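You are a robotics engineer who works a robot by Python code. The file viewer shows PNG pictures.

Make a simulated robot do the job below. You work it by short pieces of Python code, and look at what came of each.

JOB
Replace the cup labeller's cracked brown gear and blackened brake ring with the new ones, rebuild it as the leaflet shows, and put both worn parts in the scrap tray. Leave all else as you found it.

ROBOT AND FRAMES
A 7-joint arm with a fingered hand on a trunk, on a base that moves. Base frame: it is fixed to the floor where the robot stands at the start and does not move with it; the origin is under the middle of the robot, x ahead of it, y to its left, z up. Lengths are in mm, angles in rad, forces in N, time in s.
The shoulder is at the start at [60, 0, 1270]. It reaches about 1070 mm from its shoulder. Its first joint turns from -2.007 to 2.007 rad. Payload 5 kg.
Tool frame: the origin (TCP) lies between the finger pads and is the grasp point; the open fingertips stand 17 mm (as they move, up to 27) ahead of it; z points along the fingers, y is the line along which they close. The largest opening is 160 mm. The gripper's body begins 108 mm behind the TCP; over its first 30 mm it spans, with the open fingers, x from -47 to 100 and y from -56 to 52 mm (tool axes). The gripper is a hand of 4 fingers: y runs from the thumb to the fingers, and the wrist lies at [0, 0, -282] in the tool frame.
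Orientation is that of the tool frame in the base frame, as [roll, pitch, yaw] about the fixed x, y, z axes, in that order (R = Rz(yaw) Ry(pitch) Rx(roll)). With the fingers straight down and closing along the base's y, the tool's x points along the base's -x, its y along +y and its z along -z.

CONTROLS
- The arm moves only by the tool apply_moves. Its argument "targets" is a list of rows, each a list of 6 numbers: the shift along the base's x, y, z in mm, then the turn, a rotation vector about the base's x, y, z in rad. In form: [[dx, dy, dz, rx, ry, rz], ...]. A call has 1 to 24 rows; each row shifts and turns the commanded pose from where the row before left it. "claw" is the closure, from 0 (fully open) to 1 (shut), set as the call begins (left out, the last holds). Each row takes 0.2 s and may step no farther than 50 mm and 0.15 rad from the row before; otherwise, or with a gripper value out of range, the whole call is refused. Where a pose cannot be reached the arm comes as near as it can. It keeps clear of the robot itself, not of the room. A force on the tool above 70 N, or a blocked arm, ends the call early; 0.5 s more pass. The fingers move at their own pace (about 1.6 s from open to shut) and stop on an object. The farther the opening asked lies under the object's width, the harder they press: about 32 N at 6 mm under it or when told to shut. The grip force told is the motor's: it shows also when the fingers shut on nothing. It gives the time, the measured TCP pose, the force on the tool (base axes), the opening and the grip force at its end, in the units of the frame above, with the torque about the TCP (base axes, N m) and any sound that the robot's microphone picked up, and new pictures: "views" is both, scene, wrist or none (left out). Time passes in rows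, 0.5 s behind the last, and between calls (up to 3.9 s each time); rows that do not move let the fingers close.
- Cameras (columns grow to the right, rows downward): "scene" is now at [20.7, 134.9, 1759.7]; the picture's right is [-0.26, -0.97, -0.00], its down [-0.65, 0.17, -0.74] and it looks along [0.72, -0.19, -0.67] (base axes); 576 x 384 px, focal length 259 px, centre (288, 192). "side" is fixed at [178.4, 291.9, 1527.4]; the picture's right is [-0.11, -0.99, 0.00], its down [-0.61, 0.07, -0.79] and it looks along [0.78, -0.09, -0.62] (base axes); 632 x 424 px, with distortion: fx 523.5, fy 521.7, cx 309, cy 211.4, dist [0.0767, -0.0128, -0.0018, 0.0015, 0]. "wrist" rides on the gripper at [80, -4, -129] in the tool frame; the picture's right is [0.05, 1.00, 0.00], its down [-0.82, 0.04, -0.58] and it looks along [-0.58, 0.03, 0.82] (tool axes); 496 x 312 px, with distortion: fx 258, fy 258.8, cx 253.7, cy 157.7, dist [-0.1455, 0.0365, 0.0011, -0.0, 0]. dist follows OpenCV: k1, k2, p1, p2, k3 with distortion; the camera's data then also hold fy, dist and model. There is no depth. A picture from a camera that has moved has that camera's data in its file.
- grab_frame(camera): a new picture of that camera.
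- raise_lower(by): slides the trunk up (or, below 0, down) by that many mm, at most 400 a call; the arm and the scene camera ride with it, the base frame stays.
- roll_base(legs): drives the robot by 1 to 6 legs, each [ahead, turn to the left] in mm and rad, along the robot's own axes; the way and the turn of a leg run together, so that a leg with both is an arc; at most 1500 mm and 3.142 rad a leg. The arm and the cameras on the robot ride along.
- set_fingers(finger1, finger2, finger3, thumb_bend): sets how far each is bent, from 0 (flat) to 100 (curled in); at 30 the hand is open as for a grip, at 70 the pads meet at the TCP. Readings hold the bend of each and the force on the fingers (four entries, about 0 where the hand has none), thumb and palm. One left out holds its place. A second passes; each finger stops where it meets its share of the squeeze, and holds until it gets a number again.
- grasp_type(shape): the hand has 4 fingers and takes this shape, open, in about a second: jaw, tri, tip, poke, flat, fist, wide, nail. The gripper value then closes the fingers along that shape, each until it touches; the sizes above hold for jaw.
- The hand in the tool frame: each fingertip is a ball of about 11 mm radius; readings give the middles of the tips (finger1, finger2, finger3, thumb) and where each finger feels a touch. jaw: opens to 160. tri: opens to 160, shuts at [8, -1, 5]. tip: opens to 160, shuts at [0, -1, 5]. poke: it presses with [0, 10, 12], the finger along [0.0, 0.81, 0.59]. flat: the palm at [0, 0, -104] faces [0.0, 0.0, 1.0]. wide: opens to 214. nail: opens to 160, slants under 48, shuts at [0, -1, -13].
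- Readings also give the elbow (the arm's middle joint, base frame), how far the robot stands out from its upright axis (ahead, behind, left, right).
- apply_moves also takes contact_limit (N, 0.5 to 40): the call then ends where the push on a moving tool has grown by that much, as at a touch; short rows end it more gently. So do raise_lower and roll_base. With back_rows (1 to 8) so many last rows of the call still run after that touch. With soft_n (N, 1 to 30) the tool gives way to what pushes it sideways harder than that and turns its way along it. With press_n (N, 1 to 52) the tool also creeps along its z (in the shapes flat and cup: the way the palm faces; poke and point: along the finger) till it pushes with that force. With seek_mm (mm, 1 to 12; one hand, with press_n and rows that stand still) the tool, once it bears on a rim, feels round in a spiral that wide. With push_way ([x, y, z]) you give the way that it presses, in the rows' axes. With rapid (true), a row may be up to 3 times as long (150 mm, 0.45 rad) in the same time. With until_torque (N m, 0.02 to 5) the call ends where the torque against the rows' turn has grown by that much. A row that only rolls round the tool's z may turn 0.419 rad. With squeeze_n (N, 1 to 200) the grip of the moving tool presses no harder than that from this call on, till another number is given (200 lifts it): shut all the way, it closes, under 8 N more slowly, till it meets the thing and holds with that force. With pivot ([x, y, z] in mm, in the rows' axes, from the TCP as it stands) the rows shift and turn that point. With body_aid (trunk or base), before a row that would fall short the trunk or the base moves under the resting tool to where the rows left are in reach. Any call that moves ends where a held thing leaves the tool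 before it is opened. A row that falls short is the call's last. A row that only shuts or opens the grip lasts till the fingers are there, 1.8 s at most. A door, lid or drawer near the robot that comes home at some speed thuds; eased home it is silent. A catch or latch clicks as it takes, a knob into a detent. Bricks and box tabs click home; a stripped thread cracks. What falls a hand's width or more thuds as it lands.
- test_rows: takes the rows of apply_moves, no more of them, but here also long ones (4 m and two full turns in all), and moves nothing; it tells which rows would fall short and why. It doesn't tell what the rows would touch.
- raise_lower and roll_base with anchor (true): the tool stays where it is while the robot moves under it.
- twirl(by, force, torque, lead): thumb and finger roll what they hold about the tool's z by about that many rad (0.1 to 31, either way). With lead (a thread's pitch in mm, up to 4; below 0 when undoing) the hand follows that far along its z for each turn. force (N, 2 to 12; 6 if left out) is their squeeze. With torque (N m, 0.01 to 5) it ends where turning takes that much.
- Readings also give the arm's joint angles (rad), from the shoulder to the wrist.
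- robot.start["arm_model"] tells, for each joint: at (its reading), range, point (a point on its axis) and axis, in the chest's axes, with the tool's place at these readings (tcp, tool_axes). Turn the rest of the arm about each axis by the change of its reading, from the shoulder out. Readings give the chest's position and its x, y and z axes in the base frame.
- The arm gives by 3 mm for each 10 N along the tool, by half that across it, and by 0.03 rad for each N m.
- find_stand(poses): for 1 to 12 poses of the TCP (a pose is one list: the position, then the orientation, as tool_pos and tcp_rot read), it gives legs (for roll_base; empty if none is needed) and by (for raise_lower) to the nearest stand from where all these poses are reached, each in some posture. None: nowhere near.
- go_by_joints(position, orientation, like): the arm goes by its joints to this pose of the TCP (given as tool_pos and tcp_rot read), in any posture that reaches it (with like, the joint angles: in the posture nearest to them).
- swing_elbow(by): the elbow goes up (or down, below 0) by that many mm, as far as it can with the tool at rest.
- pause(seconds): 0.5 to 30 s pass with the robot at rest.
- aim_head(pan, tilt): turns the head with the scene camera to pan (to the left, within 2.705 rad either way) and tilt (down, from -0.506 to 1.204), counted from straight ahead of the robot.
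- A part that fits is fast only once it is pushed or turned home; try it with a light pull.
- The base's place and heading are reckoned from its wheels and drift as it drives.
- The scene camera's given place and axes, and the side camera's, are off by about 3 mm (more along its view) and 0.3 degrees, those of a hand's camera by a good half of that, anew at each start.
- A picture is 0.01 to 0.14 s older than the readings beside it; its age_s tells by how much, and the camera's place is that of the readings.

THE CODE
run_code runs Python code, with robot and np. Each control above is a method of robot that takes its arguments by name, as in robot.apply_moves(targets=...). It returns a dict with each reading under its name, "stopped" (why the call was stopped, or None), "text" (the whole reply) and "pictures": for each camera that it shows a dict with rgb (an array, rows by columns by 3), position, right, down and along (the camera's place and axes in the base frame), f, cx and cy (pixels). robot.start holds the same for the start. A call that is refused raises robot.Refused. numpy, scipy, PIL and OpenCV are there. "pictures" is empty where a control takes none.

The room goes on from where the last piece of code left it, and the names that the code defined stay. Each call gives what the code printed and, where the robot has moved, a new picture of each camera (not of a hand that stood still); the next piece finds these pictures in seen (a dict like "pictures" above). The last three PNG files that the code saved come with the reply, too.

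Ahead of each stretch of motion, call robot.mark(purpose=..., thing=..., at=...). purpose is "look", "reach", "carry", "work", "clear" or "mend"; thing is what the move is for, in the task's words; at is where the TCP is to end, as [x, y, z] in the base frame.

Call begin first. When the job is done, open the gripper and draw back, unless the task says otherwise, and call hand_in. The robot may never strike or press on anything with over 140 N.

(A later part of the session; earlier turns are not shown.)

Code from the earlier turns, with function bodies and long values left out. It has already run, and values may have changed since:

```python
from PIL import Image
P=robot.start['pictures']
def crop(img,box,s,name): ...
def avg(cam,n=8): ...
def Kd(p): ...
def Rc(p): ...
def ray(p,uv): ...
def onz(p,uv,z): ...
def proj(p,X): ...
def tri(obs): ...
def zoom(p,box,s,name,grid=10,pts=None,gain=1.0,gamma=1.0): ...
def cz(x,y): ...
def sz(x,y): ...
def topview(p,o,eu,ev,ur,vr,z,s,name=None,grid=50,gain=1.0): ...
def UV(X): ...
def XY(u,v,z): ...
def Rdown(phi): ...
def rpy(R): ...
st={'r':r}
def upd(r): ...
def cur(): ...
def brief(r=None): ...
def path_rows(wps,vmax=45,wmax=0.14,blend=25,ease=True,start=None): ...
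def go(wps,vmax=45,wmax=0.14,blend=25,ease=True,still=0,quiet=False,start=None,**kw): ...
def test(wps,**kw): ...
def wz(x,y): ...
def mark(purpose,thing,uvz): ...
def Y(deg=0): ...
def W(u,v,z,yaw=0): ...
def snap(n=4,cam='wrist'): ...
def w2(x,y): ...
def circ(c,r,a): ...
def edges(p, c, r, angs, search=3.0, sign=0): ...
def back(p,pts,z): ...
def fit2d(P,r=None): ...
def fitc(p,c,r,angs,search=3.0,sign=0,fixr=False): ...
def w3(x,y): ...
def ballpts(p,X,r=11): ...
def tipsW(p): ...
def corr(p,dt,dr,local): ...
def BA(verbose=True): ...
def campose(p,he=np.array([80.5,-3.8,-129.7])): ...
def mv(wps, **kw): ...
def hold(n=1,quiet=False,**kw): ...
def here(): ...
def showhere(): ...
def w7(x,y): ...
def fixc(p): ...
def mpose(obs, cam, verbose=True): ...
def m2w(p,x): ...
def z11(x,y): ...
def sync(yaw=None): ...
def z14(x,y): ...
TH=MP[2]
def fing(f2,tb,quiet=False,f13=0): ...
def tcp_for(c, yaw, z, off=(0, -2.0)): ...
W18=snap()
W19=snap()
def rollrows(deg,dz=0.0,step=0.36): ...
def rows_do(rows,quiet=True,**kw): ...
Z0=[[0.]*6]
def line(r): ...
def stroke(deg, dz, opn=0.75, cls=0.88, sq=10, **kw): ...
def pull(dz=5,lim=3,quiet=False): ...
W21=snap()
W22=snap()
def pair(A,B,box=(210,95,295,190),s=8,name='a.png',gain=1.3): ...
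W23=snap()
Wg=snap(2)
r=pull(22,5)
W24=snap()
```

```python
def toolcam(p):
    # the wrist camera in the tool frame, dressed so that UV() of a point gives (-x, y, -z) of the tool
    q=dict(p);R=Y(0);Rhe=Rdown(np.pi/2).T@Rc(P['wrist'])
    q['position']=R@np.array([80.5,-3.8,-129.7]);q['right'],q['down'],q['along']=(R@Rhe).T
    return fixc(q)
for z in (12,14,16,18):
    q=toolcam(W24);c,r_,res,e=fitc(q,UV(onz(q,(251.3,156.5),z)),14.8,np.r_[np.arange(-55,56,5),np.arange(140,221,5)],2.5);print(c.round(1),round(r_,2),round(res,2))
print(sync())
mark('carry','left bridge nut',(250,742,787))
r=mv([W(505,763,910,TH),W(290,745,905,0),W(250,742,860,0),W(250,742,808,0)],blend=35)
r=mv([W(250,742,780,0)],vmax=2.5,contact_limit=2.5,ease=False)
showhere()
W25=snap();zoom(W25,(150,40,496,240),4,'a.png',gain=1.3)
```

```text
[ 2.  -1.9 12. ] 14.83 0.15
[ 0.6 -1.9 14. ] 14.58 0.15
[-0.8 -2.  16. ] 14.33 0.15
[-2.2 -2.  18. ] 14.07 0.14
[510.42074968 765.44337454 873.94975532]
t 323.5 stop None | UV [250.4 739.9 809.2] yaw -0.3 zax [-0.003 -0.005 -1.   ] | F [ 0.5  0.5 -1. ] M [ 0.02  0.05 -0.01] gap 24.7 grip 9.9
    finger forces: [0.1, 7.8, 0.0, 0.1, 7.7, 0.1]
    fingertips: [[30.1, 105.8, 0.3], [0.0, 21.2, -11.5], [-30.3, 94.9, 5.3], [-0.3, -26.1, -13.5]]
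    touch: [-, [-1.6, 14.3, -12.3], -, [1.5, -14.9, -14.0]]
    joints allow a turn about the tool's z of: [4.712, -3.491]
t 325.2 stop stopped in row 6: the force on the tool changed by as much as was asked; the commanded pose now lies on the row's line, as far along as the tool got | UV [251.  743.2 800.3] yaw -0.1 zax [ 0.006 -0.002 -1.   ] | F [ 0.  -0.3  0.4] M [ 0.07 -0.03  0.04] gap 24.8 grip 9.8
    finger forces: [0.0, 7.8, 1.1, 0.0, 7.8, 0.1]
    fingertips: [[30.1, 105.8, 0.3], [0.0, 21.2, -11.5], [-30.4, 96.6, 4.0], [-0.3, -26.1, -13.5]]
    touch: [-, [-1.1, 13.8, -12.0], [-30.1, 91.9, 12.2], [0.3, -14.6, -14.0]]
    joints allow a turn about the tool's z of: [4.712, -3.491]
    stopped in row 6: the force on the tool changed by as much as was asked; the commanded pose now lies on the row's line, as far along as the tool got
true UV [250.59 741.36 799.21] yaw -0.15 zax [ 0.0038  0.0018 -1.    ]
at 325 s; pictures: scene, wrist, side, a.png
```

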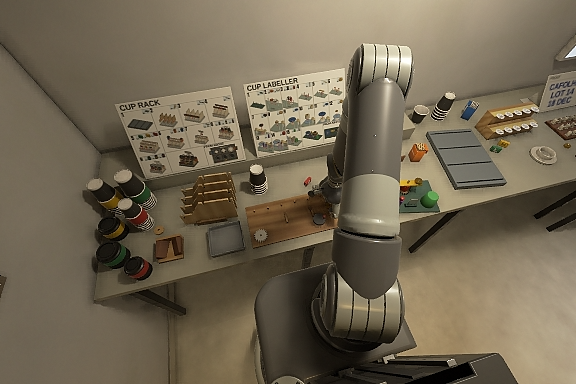

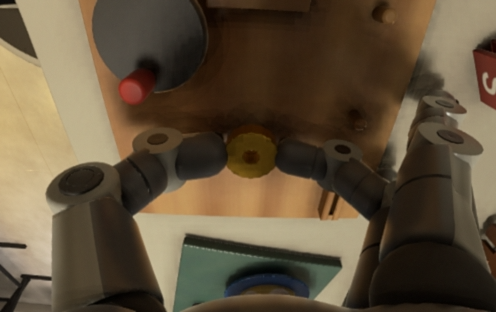

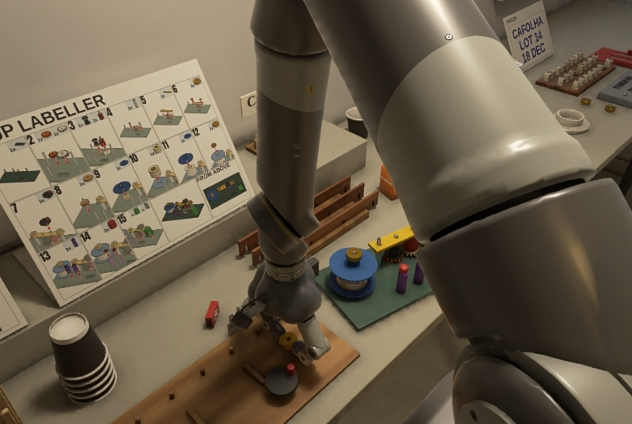

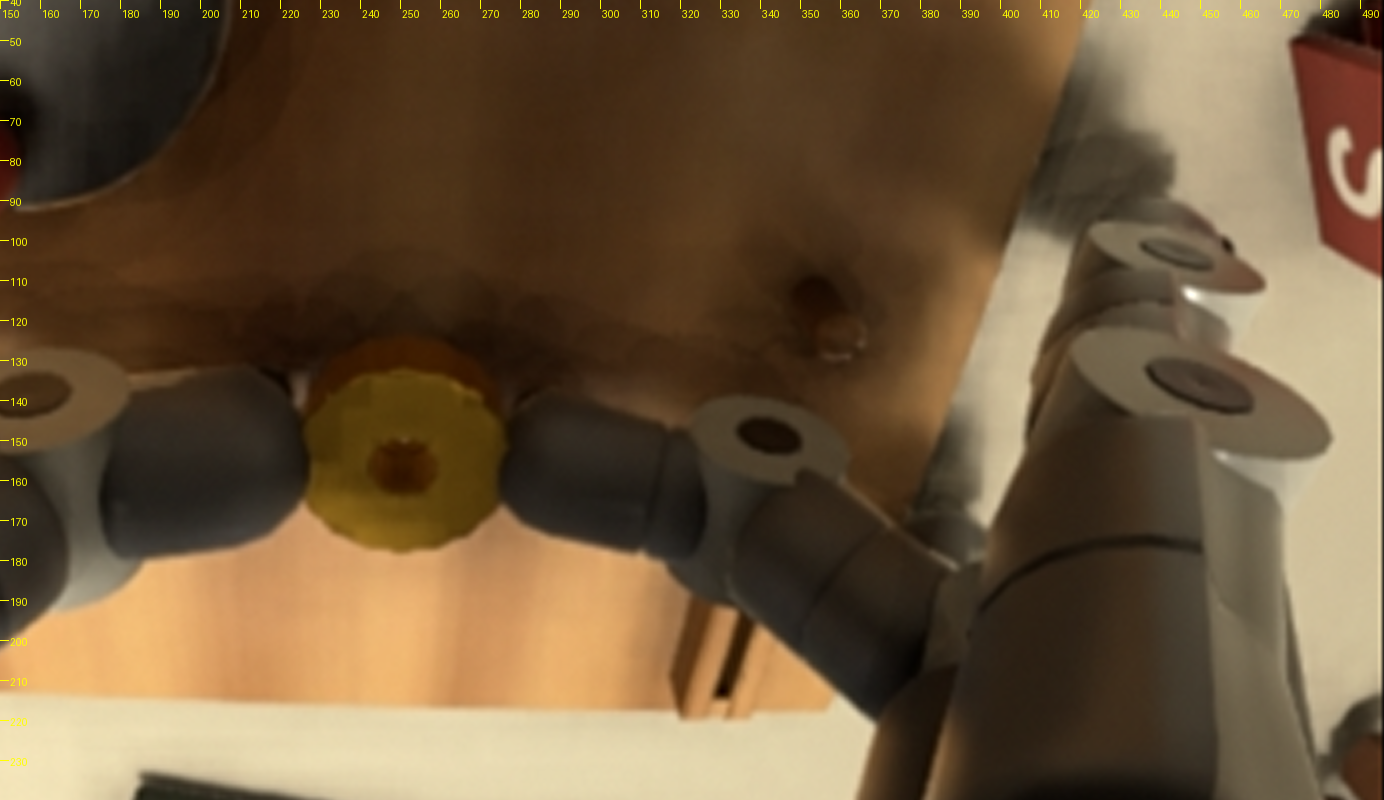

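```python
r=upd(robot.set_fingers(finger1=0,finger3=0));brief();print(r['bend'])
W26=snap();pair(W25,W26)
```

```text
t 326.2 stop None | UV [251.5 741.6 799.3] yaw -0.1 zax [-0.001 -0.005 -1.   ] | F [-0.4 -0.3 -1.1] M [-0.   -0.02 -0.02] gap 120.9 grip 7.6
    mean force: [0.07, 0.15, -0.24]
    finger forces: [0.1, 7.8, 0.0, 0.0, 7.8, 0.0]
    fingertips: [[30.1, 105.8, 0.3], [0.0, 21.2, -11.5], [-30.2, 114.0, -5.8], [-0.3, -26.1, -13.5]]
    touch: [-, [-1.2, 13.9, -12.0], -, [1.2, -15.0, -14.6]]
[16.0, 70.0, 11.0, 54.0]
at 326 s; pictures: scene, wrist, side, a.png
```

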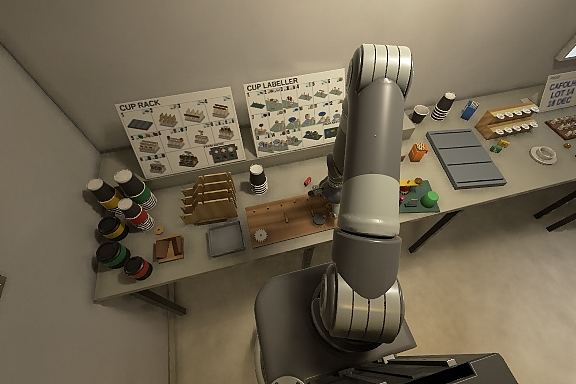

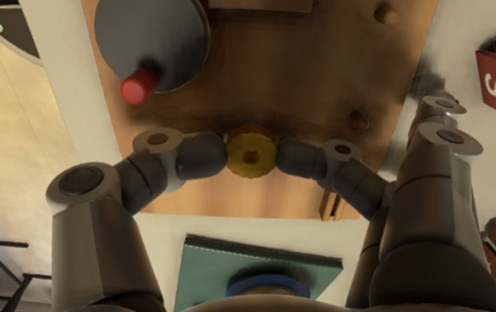

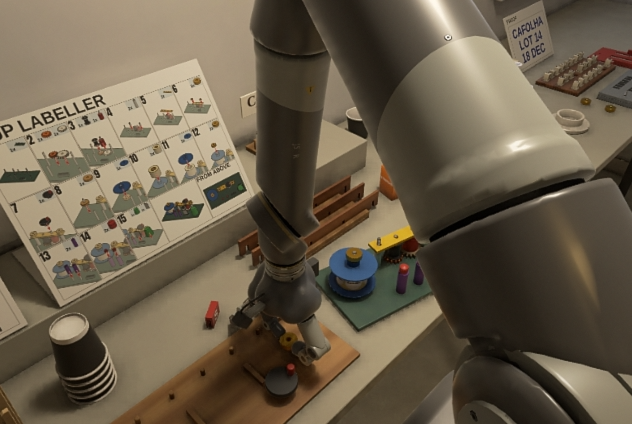

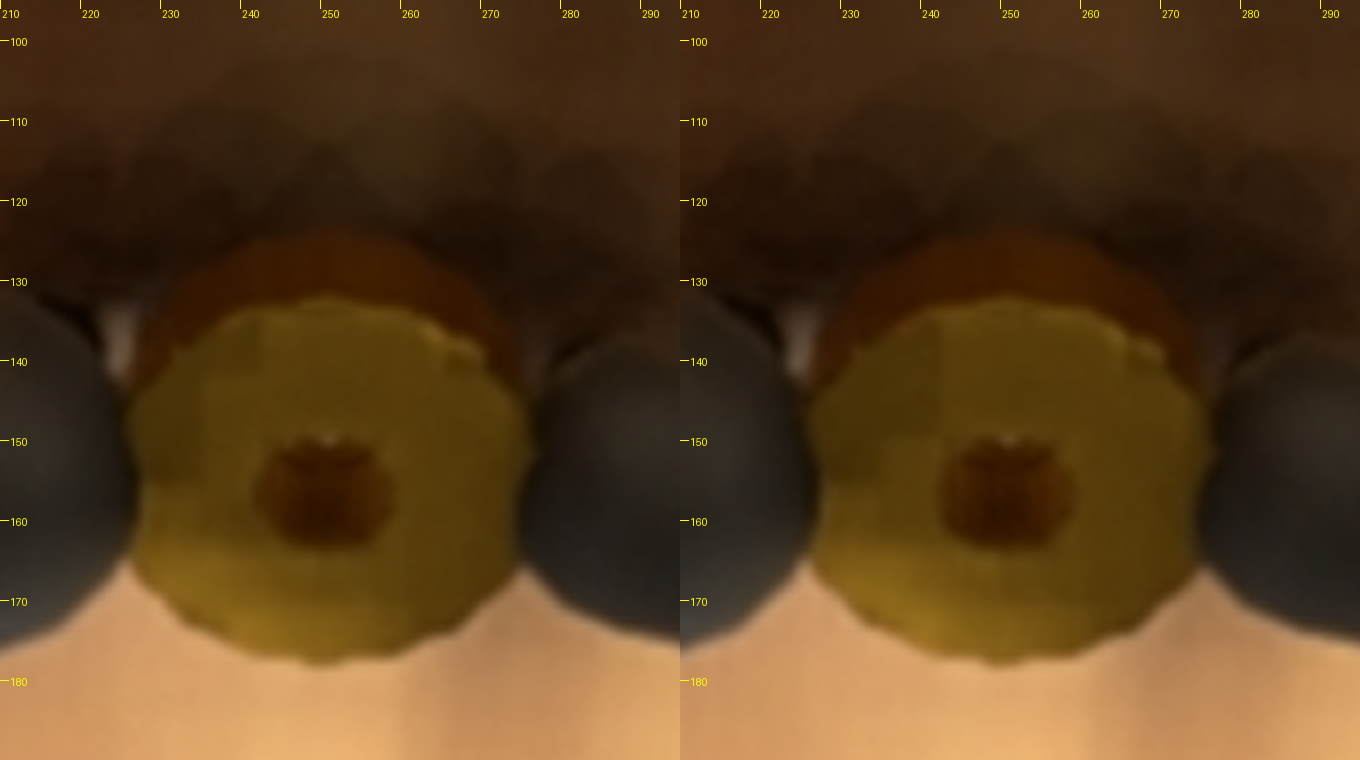

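```python
print(sync())
r=mv([W(250,742,783,0)],vmax=2.5,contact_limit=4,ease=False)
showhere()
W27=snap()
mark('clear','left bridge nut',(250,742,830))
r=hold(1,claw=0.74)
W28=snap();pair(W27,W28,box=(190,95,320,200),s=5)
```

```text
[251.53790624 741.18345643 799.15046945]
t 328.2 stop stopped in row 7: the force on the tool changed by as much as was asked; the commanded pose now lies on the row's line, as far along as the tool got | UV [248.6 742.4 788.7] yaw -0.0 zax [ 0.002  0.    -1.   ] | F [-0.3  1.2  0.4] M [ 0.13  0.05 -0.02] gap 121.8 grip 8.6
    finger forces: [1.0, 7.9, 0.0, 0.1, 7.9, 0.0]
    fingertips: [[30.6, 107.8, -0.3], [0.0, 21.2, -11.5], [-30.2, 125.9, -15.6], [0.4, -25.5, -13.7]]
    touch: [[29.7, 106.6, 9.5], [-1.0, 14.4, -11.5], -, [0.8, -14.9, -13.6]]
    joints allow a turn about the tool's z of: [4.712, -3.491]
    stopped in row 7: the force on the tool changed by as much as was asked; the commanded pose now lies on the row's line, as far along as the tool got
true UV [249.29 742.1  787.54] yaw -0.13 zax [ 4.e-04  2.e-03 -1.e+00]
t 329.9 stop None | UV [248.6 742.1 788.5] yaw -0.0 zax [ 0.002 -0.002 -1.   ] | F [-0.1  0.2  0. ] M [ 0.01  0.02 -0.03] gap 41.4 grip 0.0
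    mean force: [-0.2, 0.17, 0.32]
    finger forces: [0.1, 0.0, 0.0, 0.0, 0.0, 0.0]
    fingertips: [[31.0, 121.2, -12.5], [0.2, 31.1, -12.0], [-30.0, 123.1, -13.2], [0.3, -34.3, -13.7]]
    joints allow a turn about the tool's z of: [4.712, -3.491]
at 330 s; pictures: scene, wrist, side, a.png
```

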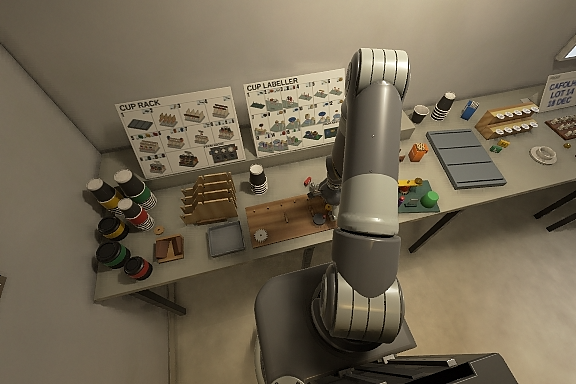

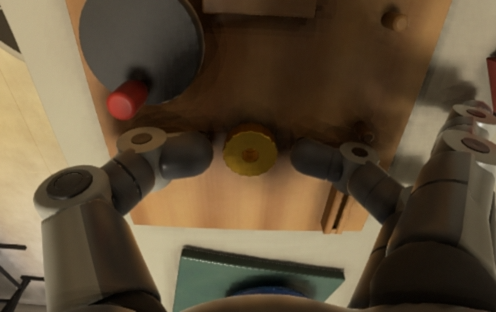

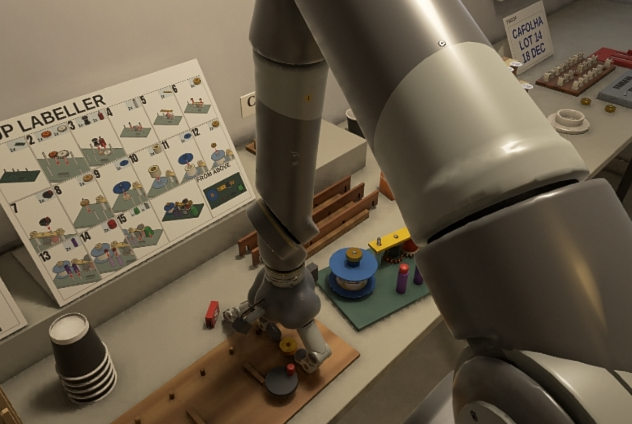

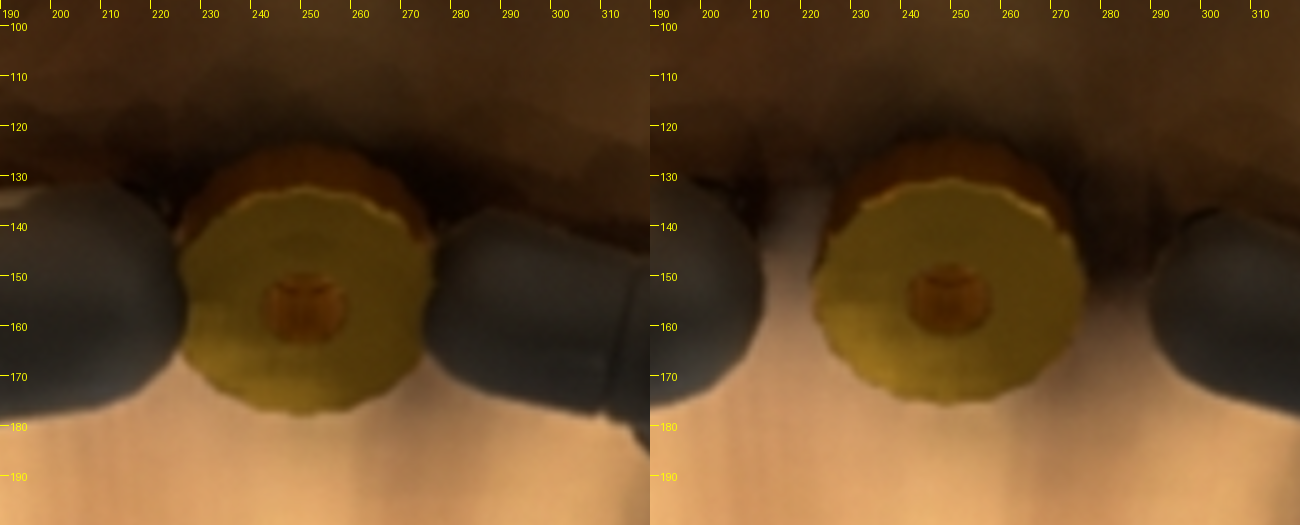

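```python
PARK={'nutA':(249,742)}
st['cmd']=(XY(249.3,742,788),Y(0))
mark('reach','right bridge nut',(632.5,737,848))
r=mv([W(249.3,742,850,0),W(330,742,915,-10),W(590,738,915,TH-45),W(632.5,737,880,TH-57)],blend=40)
showhere()
W29=snap();zoom(W29,(130,20,380,230),5,'a.png',gain=1.2)
```

```text
t 333.1 stop None | UV [632.9 735.4 880.1] yaw -69.8 zax [ 0.002  0.001 -1.   ] | F [-1.4  0.1  0.7] M [ 0.    0.   -0.03] gap 41.5 grip 0.1
    finger forces: [0.0, 0.1, 0.1, 0.0, 0.1, 0.0]
    fingertips: [[29.8, 125.2, -14.4], [0.2, 31.1, -12.0], [-30.0, 123.1, -13.2], [0.3, -34.3, -13.7]]
    joints allow a turn about the tool's z of: [3.665, -3.316]
true UV [632.86 734.8  878.62] yaw -69.94 zax [ 0.0033  0.0025 -1.    ]
at 333 s; pictures: scene, wrist, side, a.png
```

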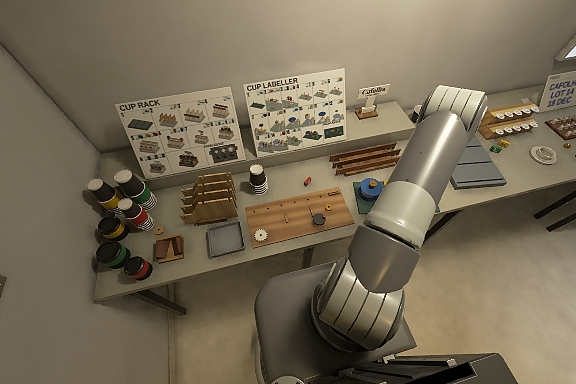

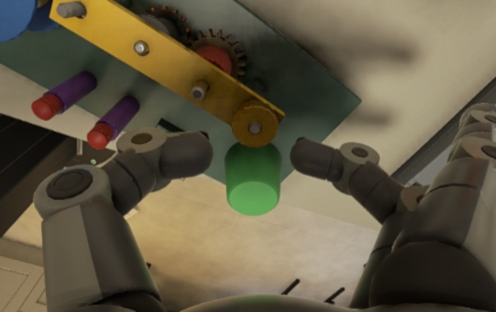

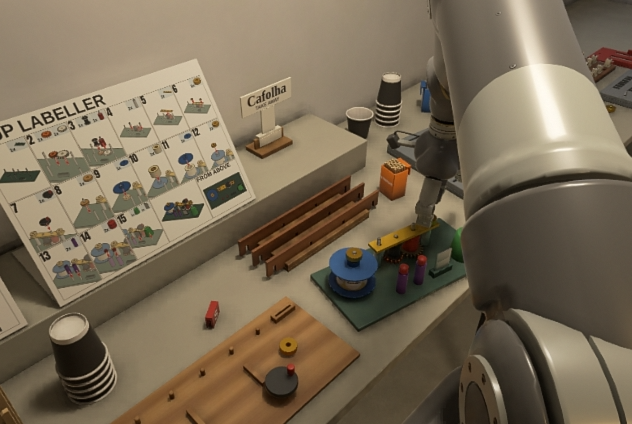

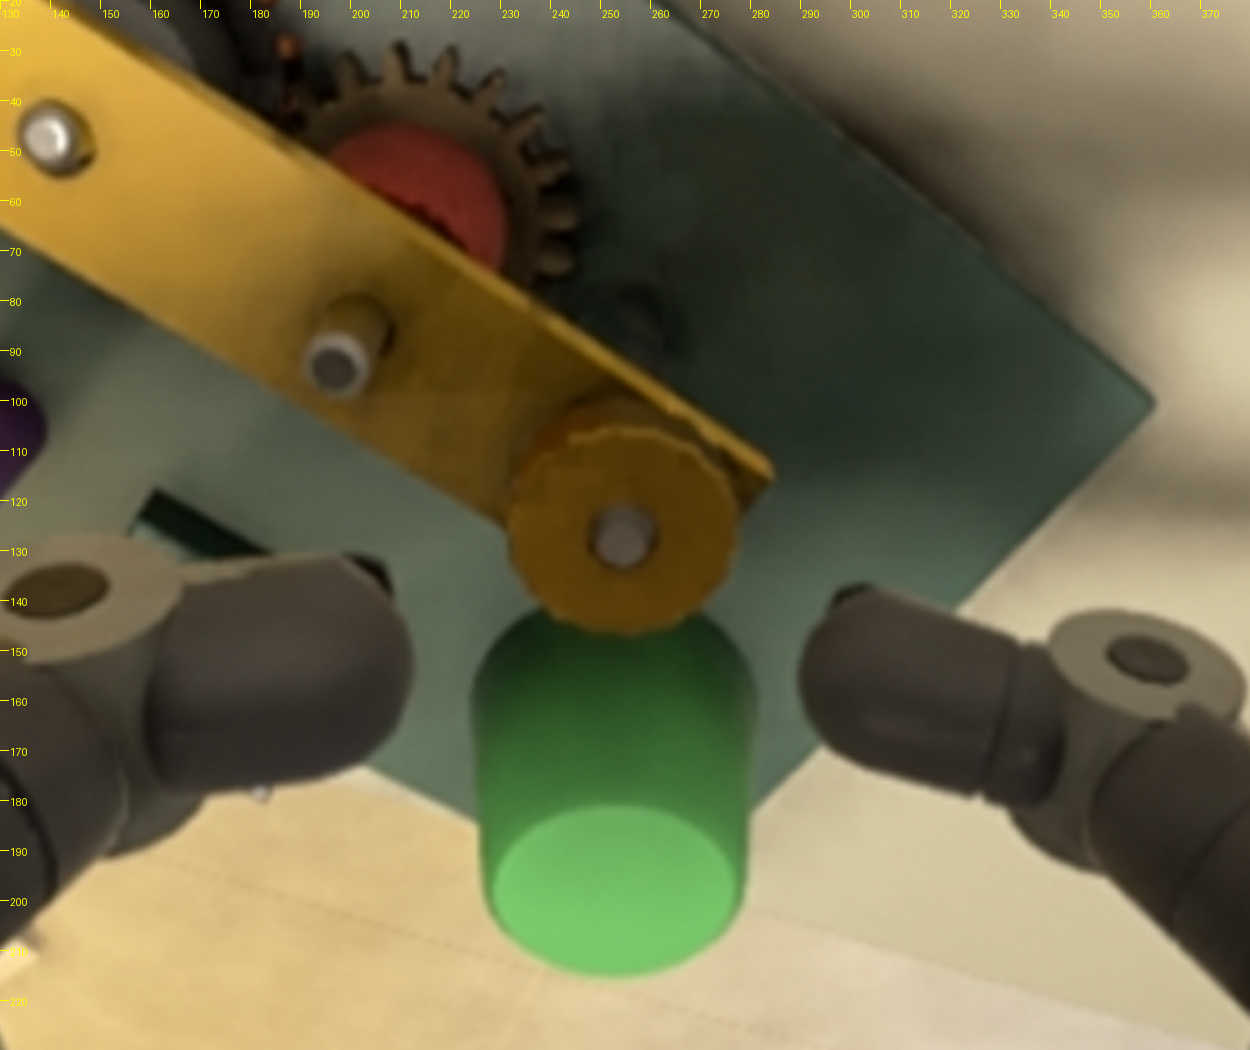

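```python
def t2w(c):
    # offset in the dressed tool frame (u,v) -> bench (du,dv), by the commanded yaw
    R=st['cmd'][1]@Y(0).T
    return UV(R@XY(c[0],c[1],0))[:2]
q=toolcam(W29)
for z in (-21,-19,-17):
    c,r_,res,e=fitc(q,UV(onz(q,(254.5,126),z)),14.8,np.arange(-120,121,5),2.5);print(c.round(1),round(r_,2),round(res,2),(UV(st['cmd'][0])[:2]+t2w(c)).round(1),(UV(st['cmd'][0])[:2]+t2w(c-np.array([1.5,-1.5,0]))).round(1))
for nm,Wv,uv in (('W18',W18,(249,157.5)),('W19',W19,(252,157.7)),('W22',W22,(250.5,156.5)),('Wg',Wg,(251,157))):
    q=toolcam(Wv);print(nm,UV(onz(q,uv,13)).round(1))
```

```text
[  1.6   0.1 -21. ] 15.21 0.3 [633.1 735.6] [634.  737.5]
[  0.5   0.  -19. ] 15.01 0.29 [632.7 736.6] [633.6 738.5]
[ -0.6  -0.  -17. ] 14.81 0.26 [632.2 737.6] [633.1 739.5]
W18 [ 2.  -2.8 13. ]
W19 [ 2.1 -1.2 13. ]
W22 [ 1.3 -2.  13. ]
Wg [ 1.6 -1.7 13. ]
at 333 s; pictures: none, as the robot has not moved
```

```python
cB=np.array([633.4,738.0])
r=mv([W(cB[0],cB[1],848.0,TH-57)],vmax=12)
showhere()
mark('work','right bridge nut',(633.4,738,848))
r=rows_do(Z0,claw=0.88,squeeze_n=14);line(r)
Wa=snap(2)
r=rows_do(rollrows(110,step=0.2),until_torque=0.45);line(r)
Wb=snap(2);pair(Wa,Wb)
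```

```text
t 334.3 stop None | UV [633.4 738.3 847.5] yaw -69.7 zax [ 0.002  0.001 -1.   ] | F [ 0.2 -0.1 -0.1] M [-0.01 -0.02 -0.05] gap 41.5 grip 0.0
    finger forces: [0.1, 0.1, 0.1, 0.0, 0.0, 0.0]
    fingertips: [[29.8, 125.2, -14.4], [0.2, 31.1, -12.0], [-30.0, 123.1, -13.2], [0.3, -34.3, -13.7]]
    joints allow a turn about the tool's z of: [3.665, -3.316]
true UV [632.89 737.13 846.08] yaw -69.87 zax [ 0.0043  0.0022 -1.    ]
  t 335.8 UV [633.5 737.3 846.9] F [ 1.9  0.6 -0.3] Mz 0.03 gap 25.8 touch [None, [-1.6, 14.4, -12.7], None, [-0.6, -15.7, -15.2]] []
  t 338.4 UV [633.1 737.6 848.1] F [-1.7 -1.7  0.1] Mz -0.01 gap 25.1 touch [None, [-0.9, 13.8, -12.8], None, [1.0, -14.9, -14.7]] []
at 338 s; pictures: scene, wrist, side, a.png
```

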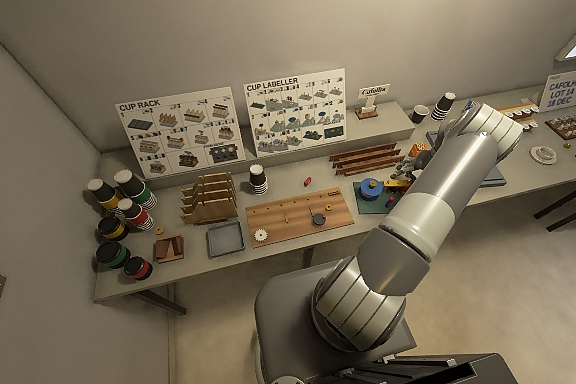

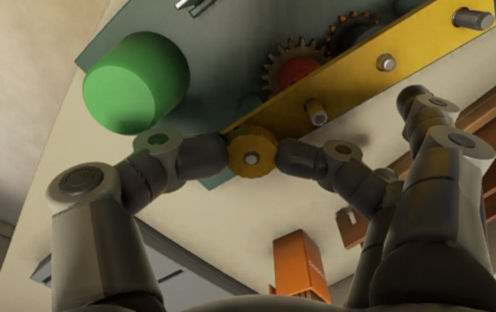

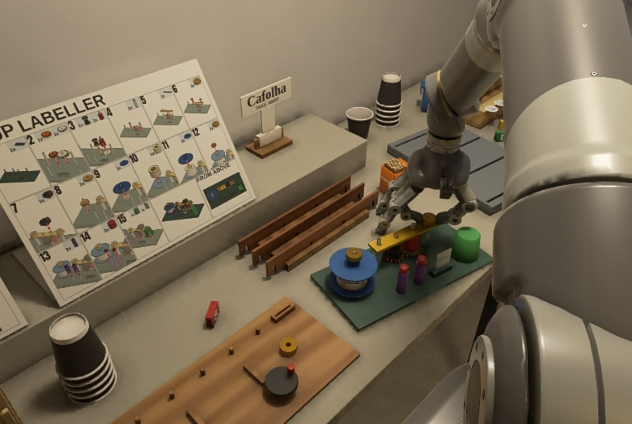

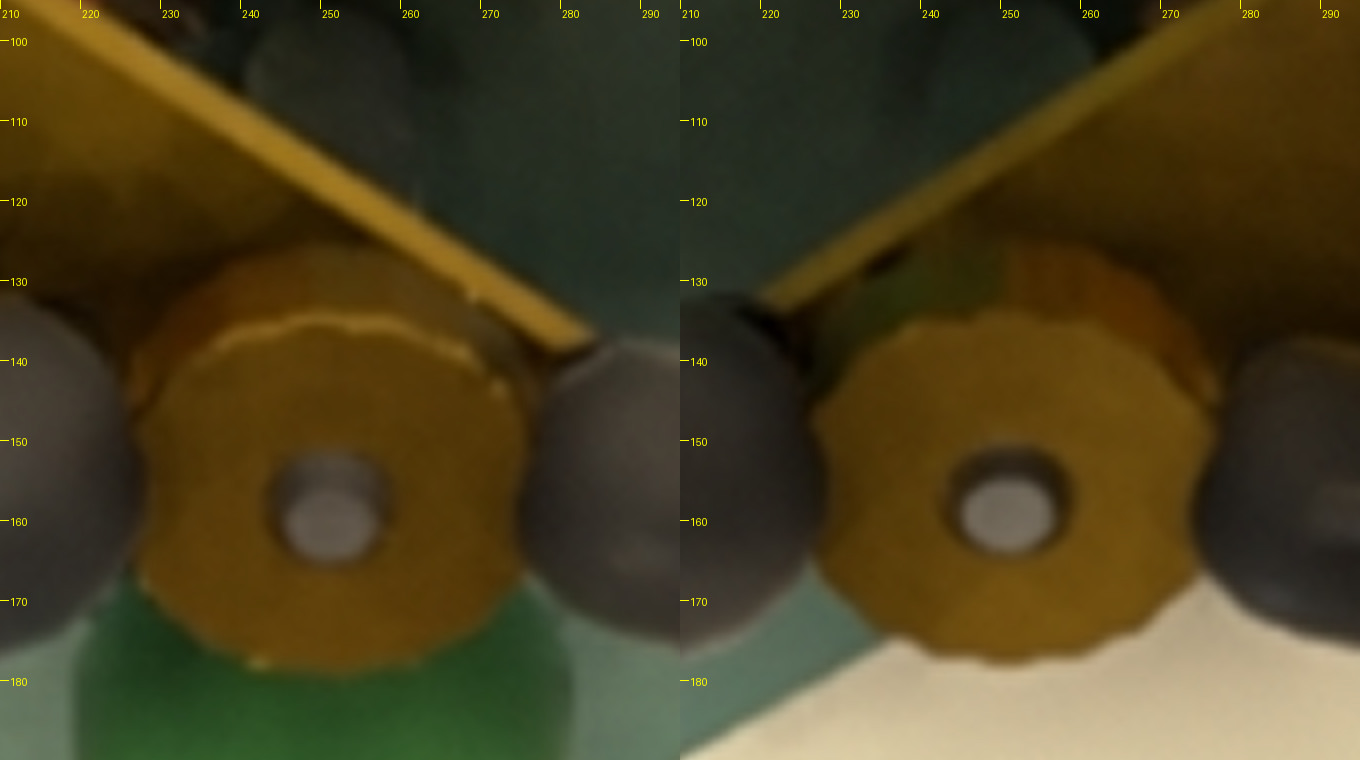

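```python
for i in range(10):
    r=stroke(110,0.3)
    if r['stopped']: break
    if i==4: Wa=snap(2)
Wb=snap(3);pair(Wa,Wb)
```

```text
t 343.1 UV [632.1 737.  846.8] F [-2.5 -3.5  0.4] Mz -0.05 gap 26.1 touch [None, [-2.2, 15.6, -12.8], None, [-0.8, -14.8, -14.3]] []
  t 348.9 UV [633.7 737.5 847.4] F [-1.7 -3.1  0.7] Mz -0.01 gap 24.7 touch [None, [1.6, 13.9, -11.2], None, [-0.5, -15.3, -13.9]] []
  t 354.1 UV [633.8 738.8 848.4] F [ 0.5  2.  -0.2] Mz 0.0 gap 23.9 touch [None, [0.6, 12.9, -12.2], None, [1.1, -16.4, -14.6]] []
  t 359.2 UV [633.  738.7 848.7] F [-1.  -1.7  0.5] Mz -0.02 gap 24.2 touch [None, [-0.3, 14.1, -12.7], None, [1.5, -14.9, -14.5]] []
  t 364.4 UV [632.  737.7 848.2] F [-1.3 -1.  -0.1] Mz -0.03 gap 24.4 touch [None, [1.4, 14.0, -11.3], None, [-0.8, -14.9, -13.7]] []
  t 369.4 UV [632.4 738.2 849.1] F [-0.6  0.7  0.3] Mz -0.03 gap 23.8 touch [None, [0.3, 13.9, -12.2], None, [-0.4, -15.9, -13.9]] []
  t 374.9 UV [634.  737.  848.5] F [ 0.8 -2.7 -0.3] Mz -0.04 gap 25.1 touch [None, [0.9, 15.9, -12.8], None, [-2.4, -15.4, -13.5]] []
  t 379.9 UV [633.4 737.1 849.4] F [-1.5 -2.7  0.4] Mz -0.03 gap 23.6 touch [None, [-0.5, 13.5, -11.9], None, [0.1, -15.1, -13.7]] []
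  t 385.3 UV [633.4 737.8 849.5] F [0.3 0.2 1.1] Mz -0.04 gap 24.0 touch [None, [-1.3, 13.0, -11.9], None, [1.1, -15.6, -15.4]] []
  t 390.5 UV [633.  736.5 850.7] F [ 0.1 -1.  -0.5] Mz -0.01 gap 24.4 touch [None, [1.2, 14.7, -12.8], None, [-1.8, -15.2, -14.3]] []
at 390 s; pictures: scene, wrist, side, a.png
```

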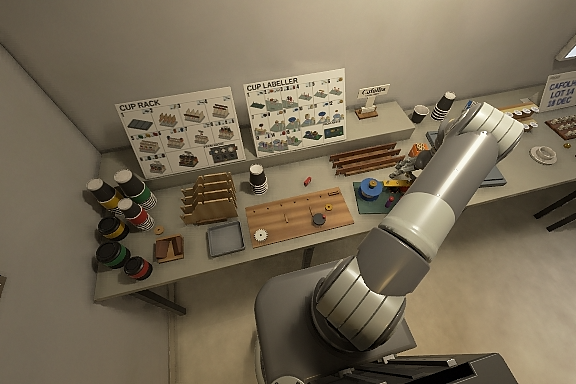

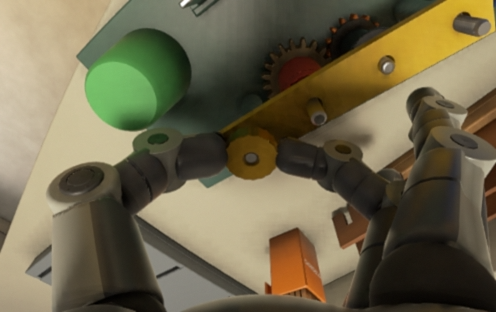

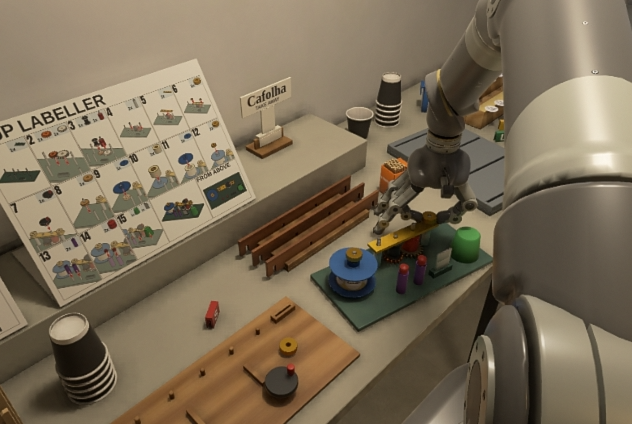

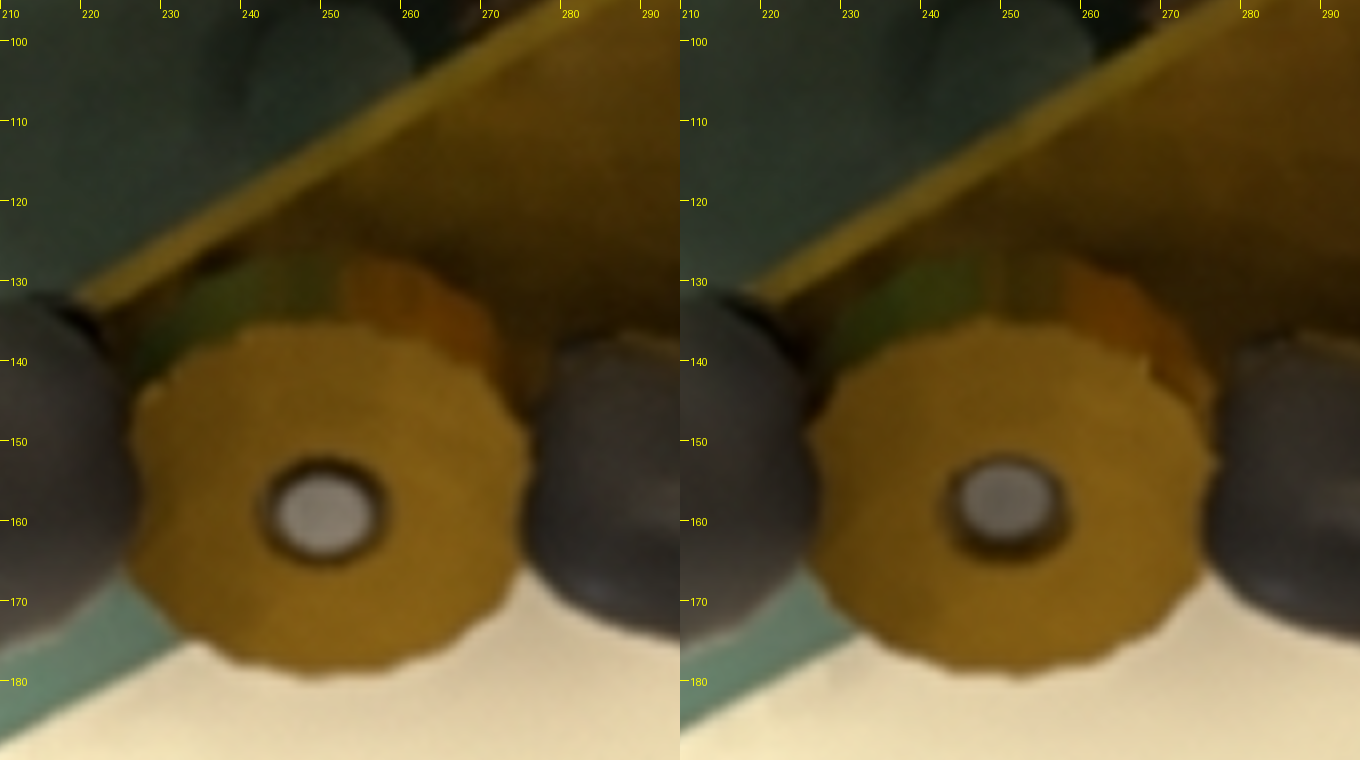

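```python
for i in range(4):
    r=stroke(110,0.5)
    if r['stopped']: break
Wa=snap(2);c0=st['cmd']
r=pull(22,4)
Wb=snap(3);pair(Wa,Wb)
```

```text
t 395.9 UV [633.2 736.8 850. ] F [ 0.4 -0.5  0.4] Mz -0.02 gap 24.0 touch [None, [0.4, 14.0, -12.4], None, [-0.7, -15.6, -13.9]] []
  t 401.1 UV [631.7 737.3 851.6] F [-2.3 -1.3  0. ] Mz -0.06 gap 24.7 touch [None, [-1.8, 14.3, -11.9], None, [0.0, -16.5, -13.3]] []
  t 406.6 UV [633.1 737.2 850.9] F [-0.8 -1.   1.2] Mz -0.04 gap 24.3 touch [None, [-0.1, 13.2, -12.1], None, [0.0, -15.7, -14.4]] []
  t 411.9 UV [633.8 737.2 852.8] F [ 0.2 -1.7  0.6] Mz 0.03 gap 24.8 touch [None, [1.6, 13.7, -12.4], None, [-0.6, -14.5, -13.8]] []
t 415.1 stop None | UV [633.4 737.5 874.5] yaw 40.1 zax [ 0.005 -0.    -1.   ] | F [-0.4  1.  -0.7] M [ 0.01 -0.01  0.  ] gap 24.7 grip 10.5
    finger forces: [0.0, 7.6, 0.0, 0.0, 7.7, 0.1]
    fingertips: [[30.3, 95.0, 4.1], [-0.2, 22.7, -11.7], [-30.5, 94.7, 4.0], [-0.7, -25.1, -13.9]]
    touch: [-, [1.1, 14.1, -12.4], -, [-0.3, -14.9, -13.9]]
    joints allow a turn about the tool's z of: [5.585, -1.396]
at 415 s; pictures: scene, wrist, side, a.png
```

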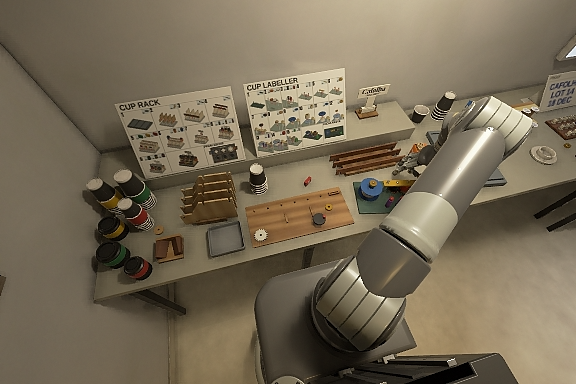

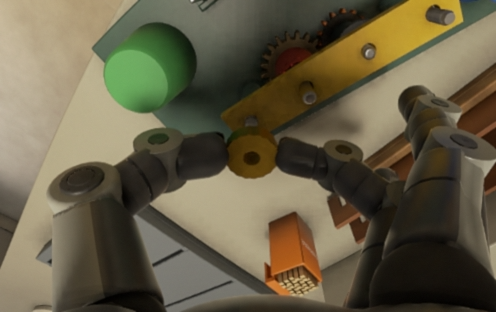

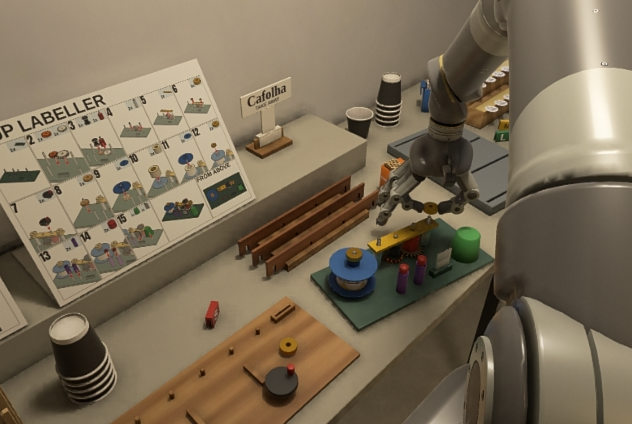

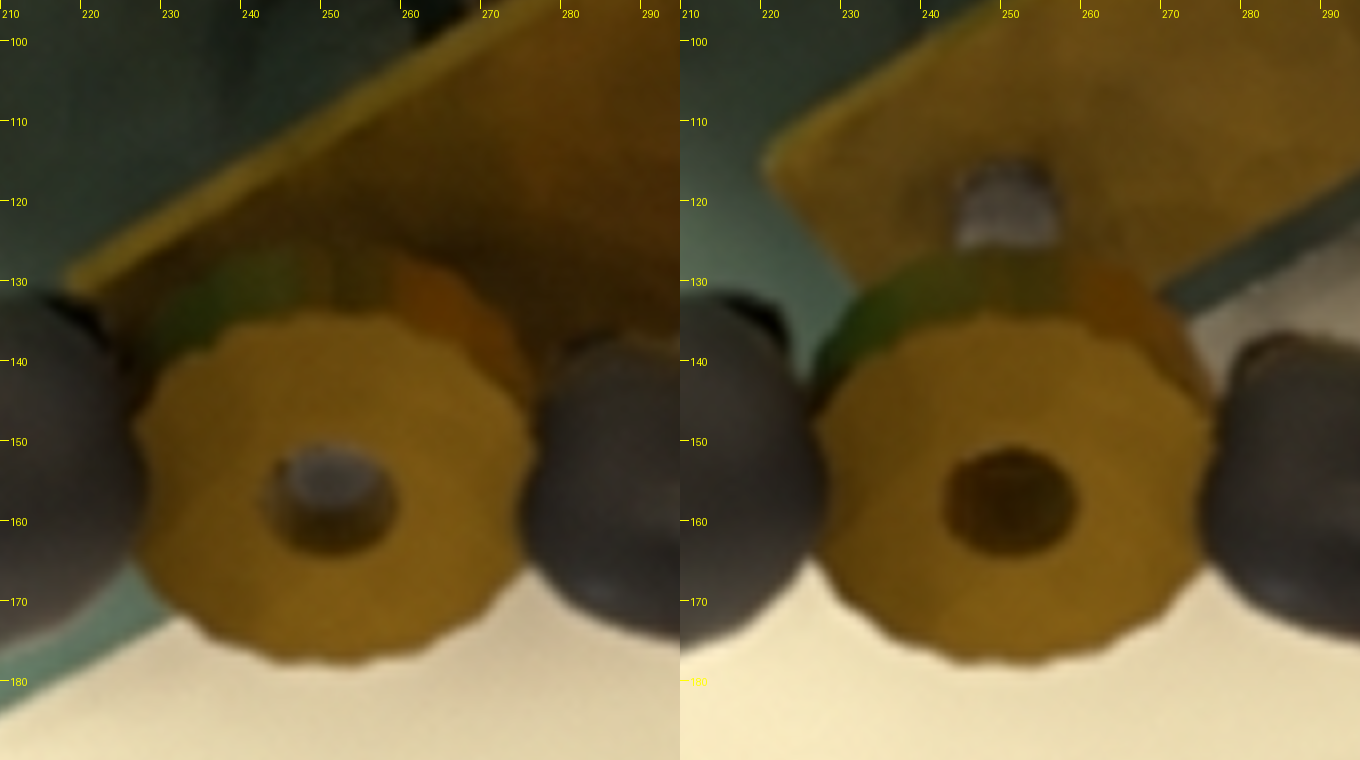

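```python
mark('carry','right bridge nut',(295,742,788))
r=mv([W(625,738,908,30),W(335,742,908,0),W(295,742,860,0),W(295,742,803,0)],blend=35,quiet=True)
c0=st['cmd']
r=mv([W(295,742,787,0)],vmax=3,contact_limit=5,ease=False)
showhere()
W30=snap();zoom(W30,(150,40,400,240),4,'a.png',gain=1.3)
```

```text
t 419.1 stop stopped in row 4: the force on the tool changed by as much as was asked; the commanded pose now lies on the row's line, as far along as the tool got | UV [294.8 742.3 800.1] yaw 0.1 zax [ 0.01   0.009 -1.   ] | F [-0.1  0.2  1.3] M [ 0.16 -0.02 -0.06] gap 24.7 grip 9.4
    finger forces: [0.7, 7.1, 1.1, 0.0, 7.2, 0.0]
    fingertips: [[30.0, 96.0, 3.7], [-0.2, 22.7, -11.7], [-29.7, 96.6, 3.8], [-0.7, -25.1, -13.9]]
    touch: [[30.5, 91.5, 13.4], [1.1, 14.1, -11.2], [-30.5, 92.2, 13.0], [-0.8, -14.6, -13.9]]
    joints allow a turn about the tool's z of: [4.712, -3.316]
    stopped in row 4: the force on the tool changed by as much as was asked; the commanded pose now lies on the row's line, as far along as the tool got
true UV [296.22 741.27 798.55] yaw 0.21 zax [-0.0013  0.012  -0.9999]
at 419 s; pictures: scene, wrist, side, a.png
```

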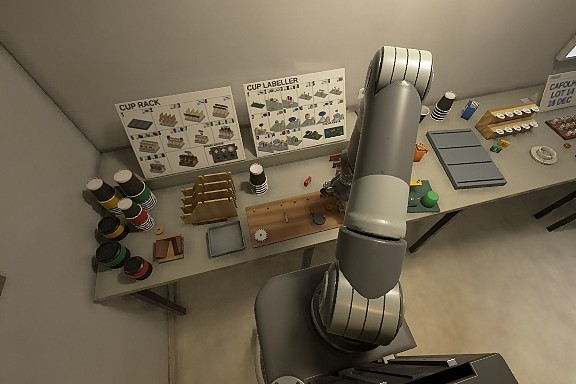

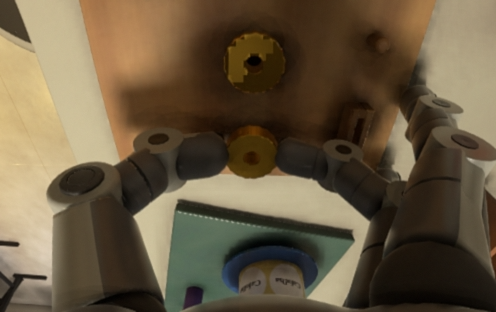

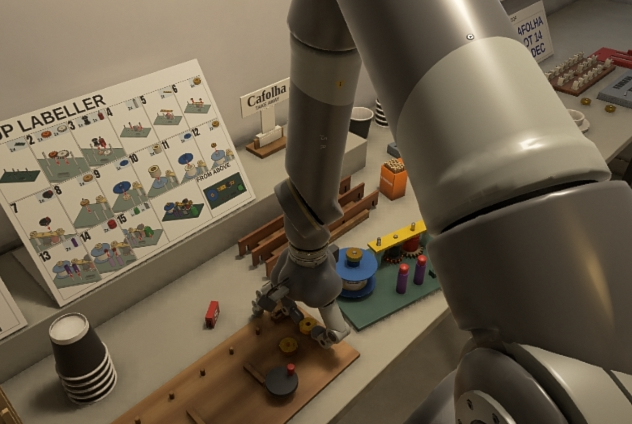

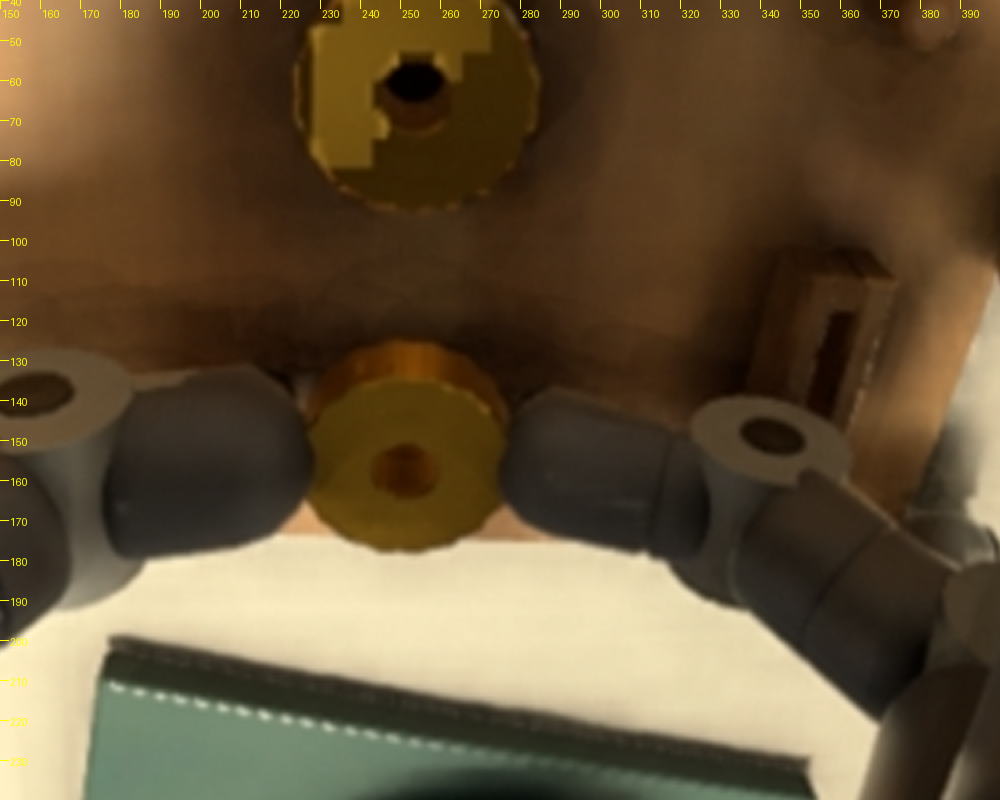

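```python
r=upd(robot.set_fingers(finger1=0,finger3=0));print(r['bend'])
st['cmd']=(XY(295,742,799.3),Y(0))
r=mv([W(295,742,786.5,0)],vmax=2.5,contact_limit=6,ease=False)
showhere()
mark('clear','right bridge nut',(295,742,850))
r=hold(1,claw=0.74)
W31=snap();zoom(W31,(150,40,400,240),4,'a.png',gain=1.3)
```

```text
[13.0, 70.0, 14.0, 54.0]
t 421.8 stop None | UV [296.2 741.4 787.7] yaw 0.2 zax [ 0.004  0.004 -1.   ] | F [0.1 0.  0.5] M [-0.01 -0.01  0.02] gap 126.7 grip 7.7
    finger forces: [0.1, 7.4, 0.1, 0.0, 8.0, 0.1]
    fingertips: [[29.9, 113.4, -6.9], [-0.2, 22.7, -11.7], [-30.6, 113.1, -5.6], [-0.7, -25.1, -13.9]]
    touch: [-, [1.2, 14.1, -12.2], -, [-0.8, -15.3, -13.8]]
    joints allow a turn about the tool's z of: [4.712, -3.316]
true UV [296.18 741.2  785.16] yaw 0.2 zax [-0.0021  0.0061 -1.    ]
t 423.3 stop None | UV [296.2 741.4 788. ] yaw 0.2 zax [ 0.008  0.007 -1.   ] | F [-0.3 -0.9  2.1] M [ 0.1   0.03 -0.02] gap 43.7 grip 0.0
    mean force: [-1.06, -0.73, 1.07]
    finger forces: [0.0, 2.3, 0.0, 0.1, 0.0, 0.0]
    fingertips: [[30.1, 124.8, -13.8], [-0.1, 34.1, -11.3], [-30.4, 122.0, -12.1], [0.0, -33.4, -13.9]]
    touch: [-, [0.2, 62.9, -11.7], -, -]
    joints allow a turn about the tool's z of: [4.712, -3.316]
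at 423 s; pictures: scene, wrist, side, a.png
```

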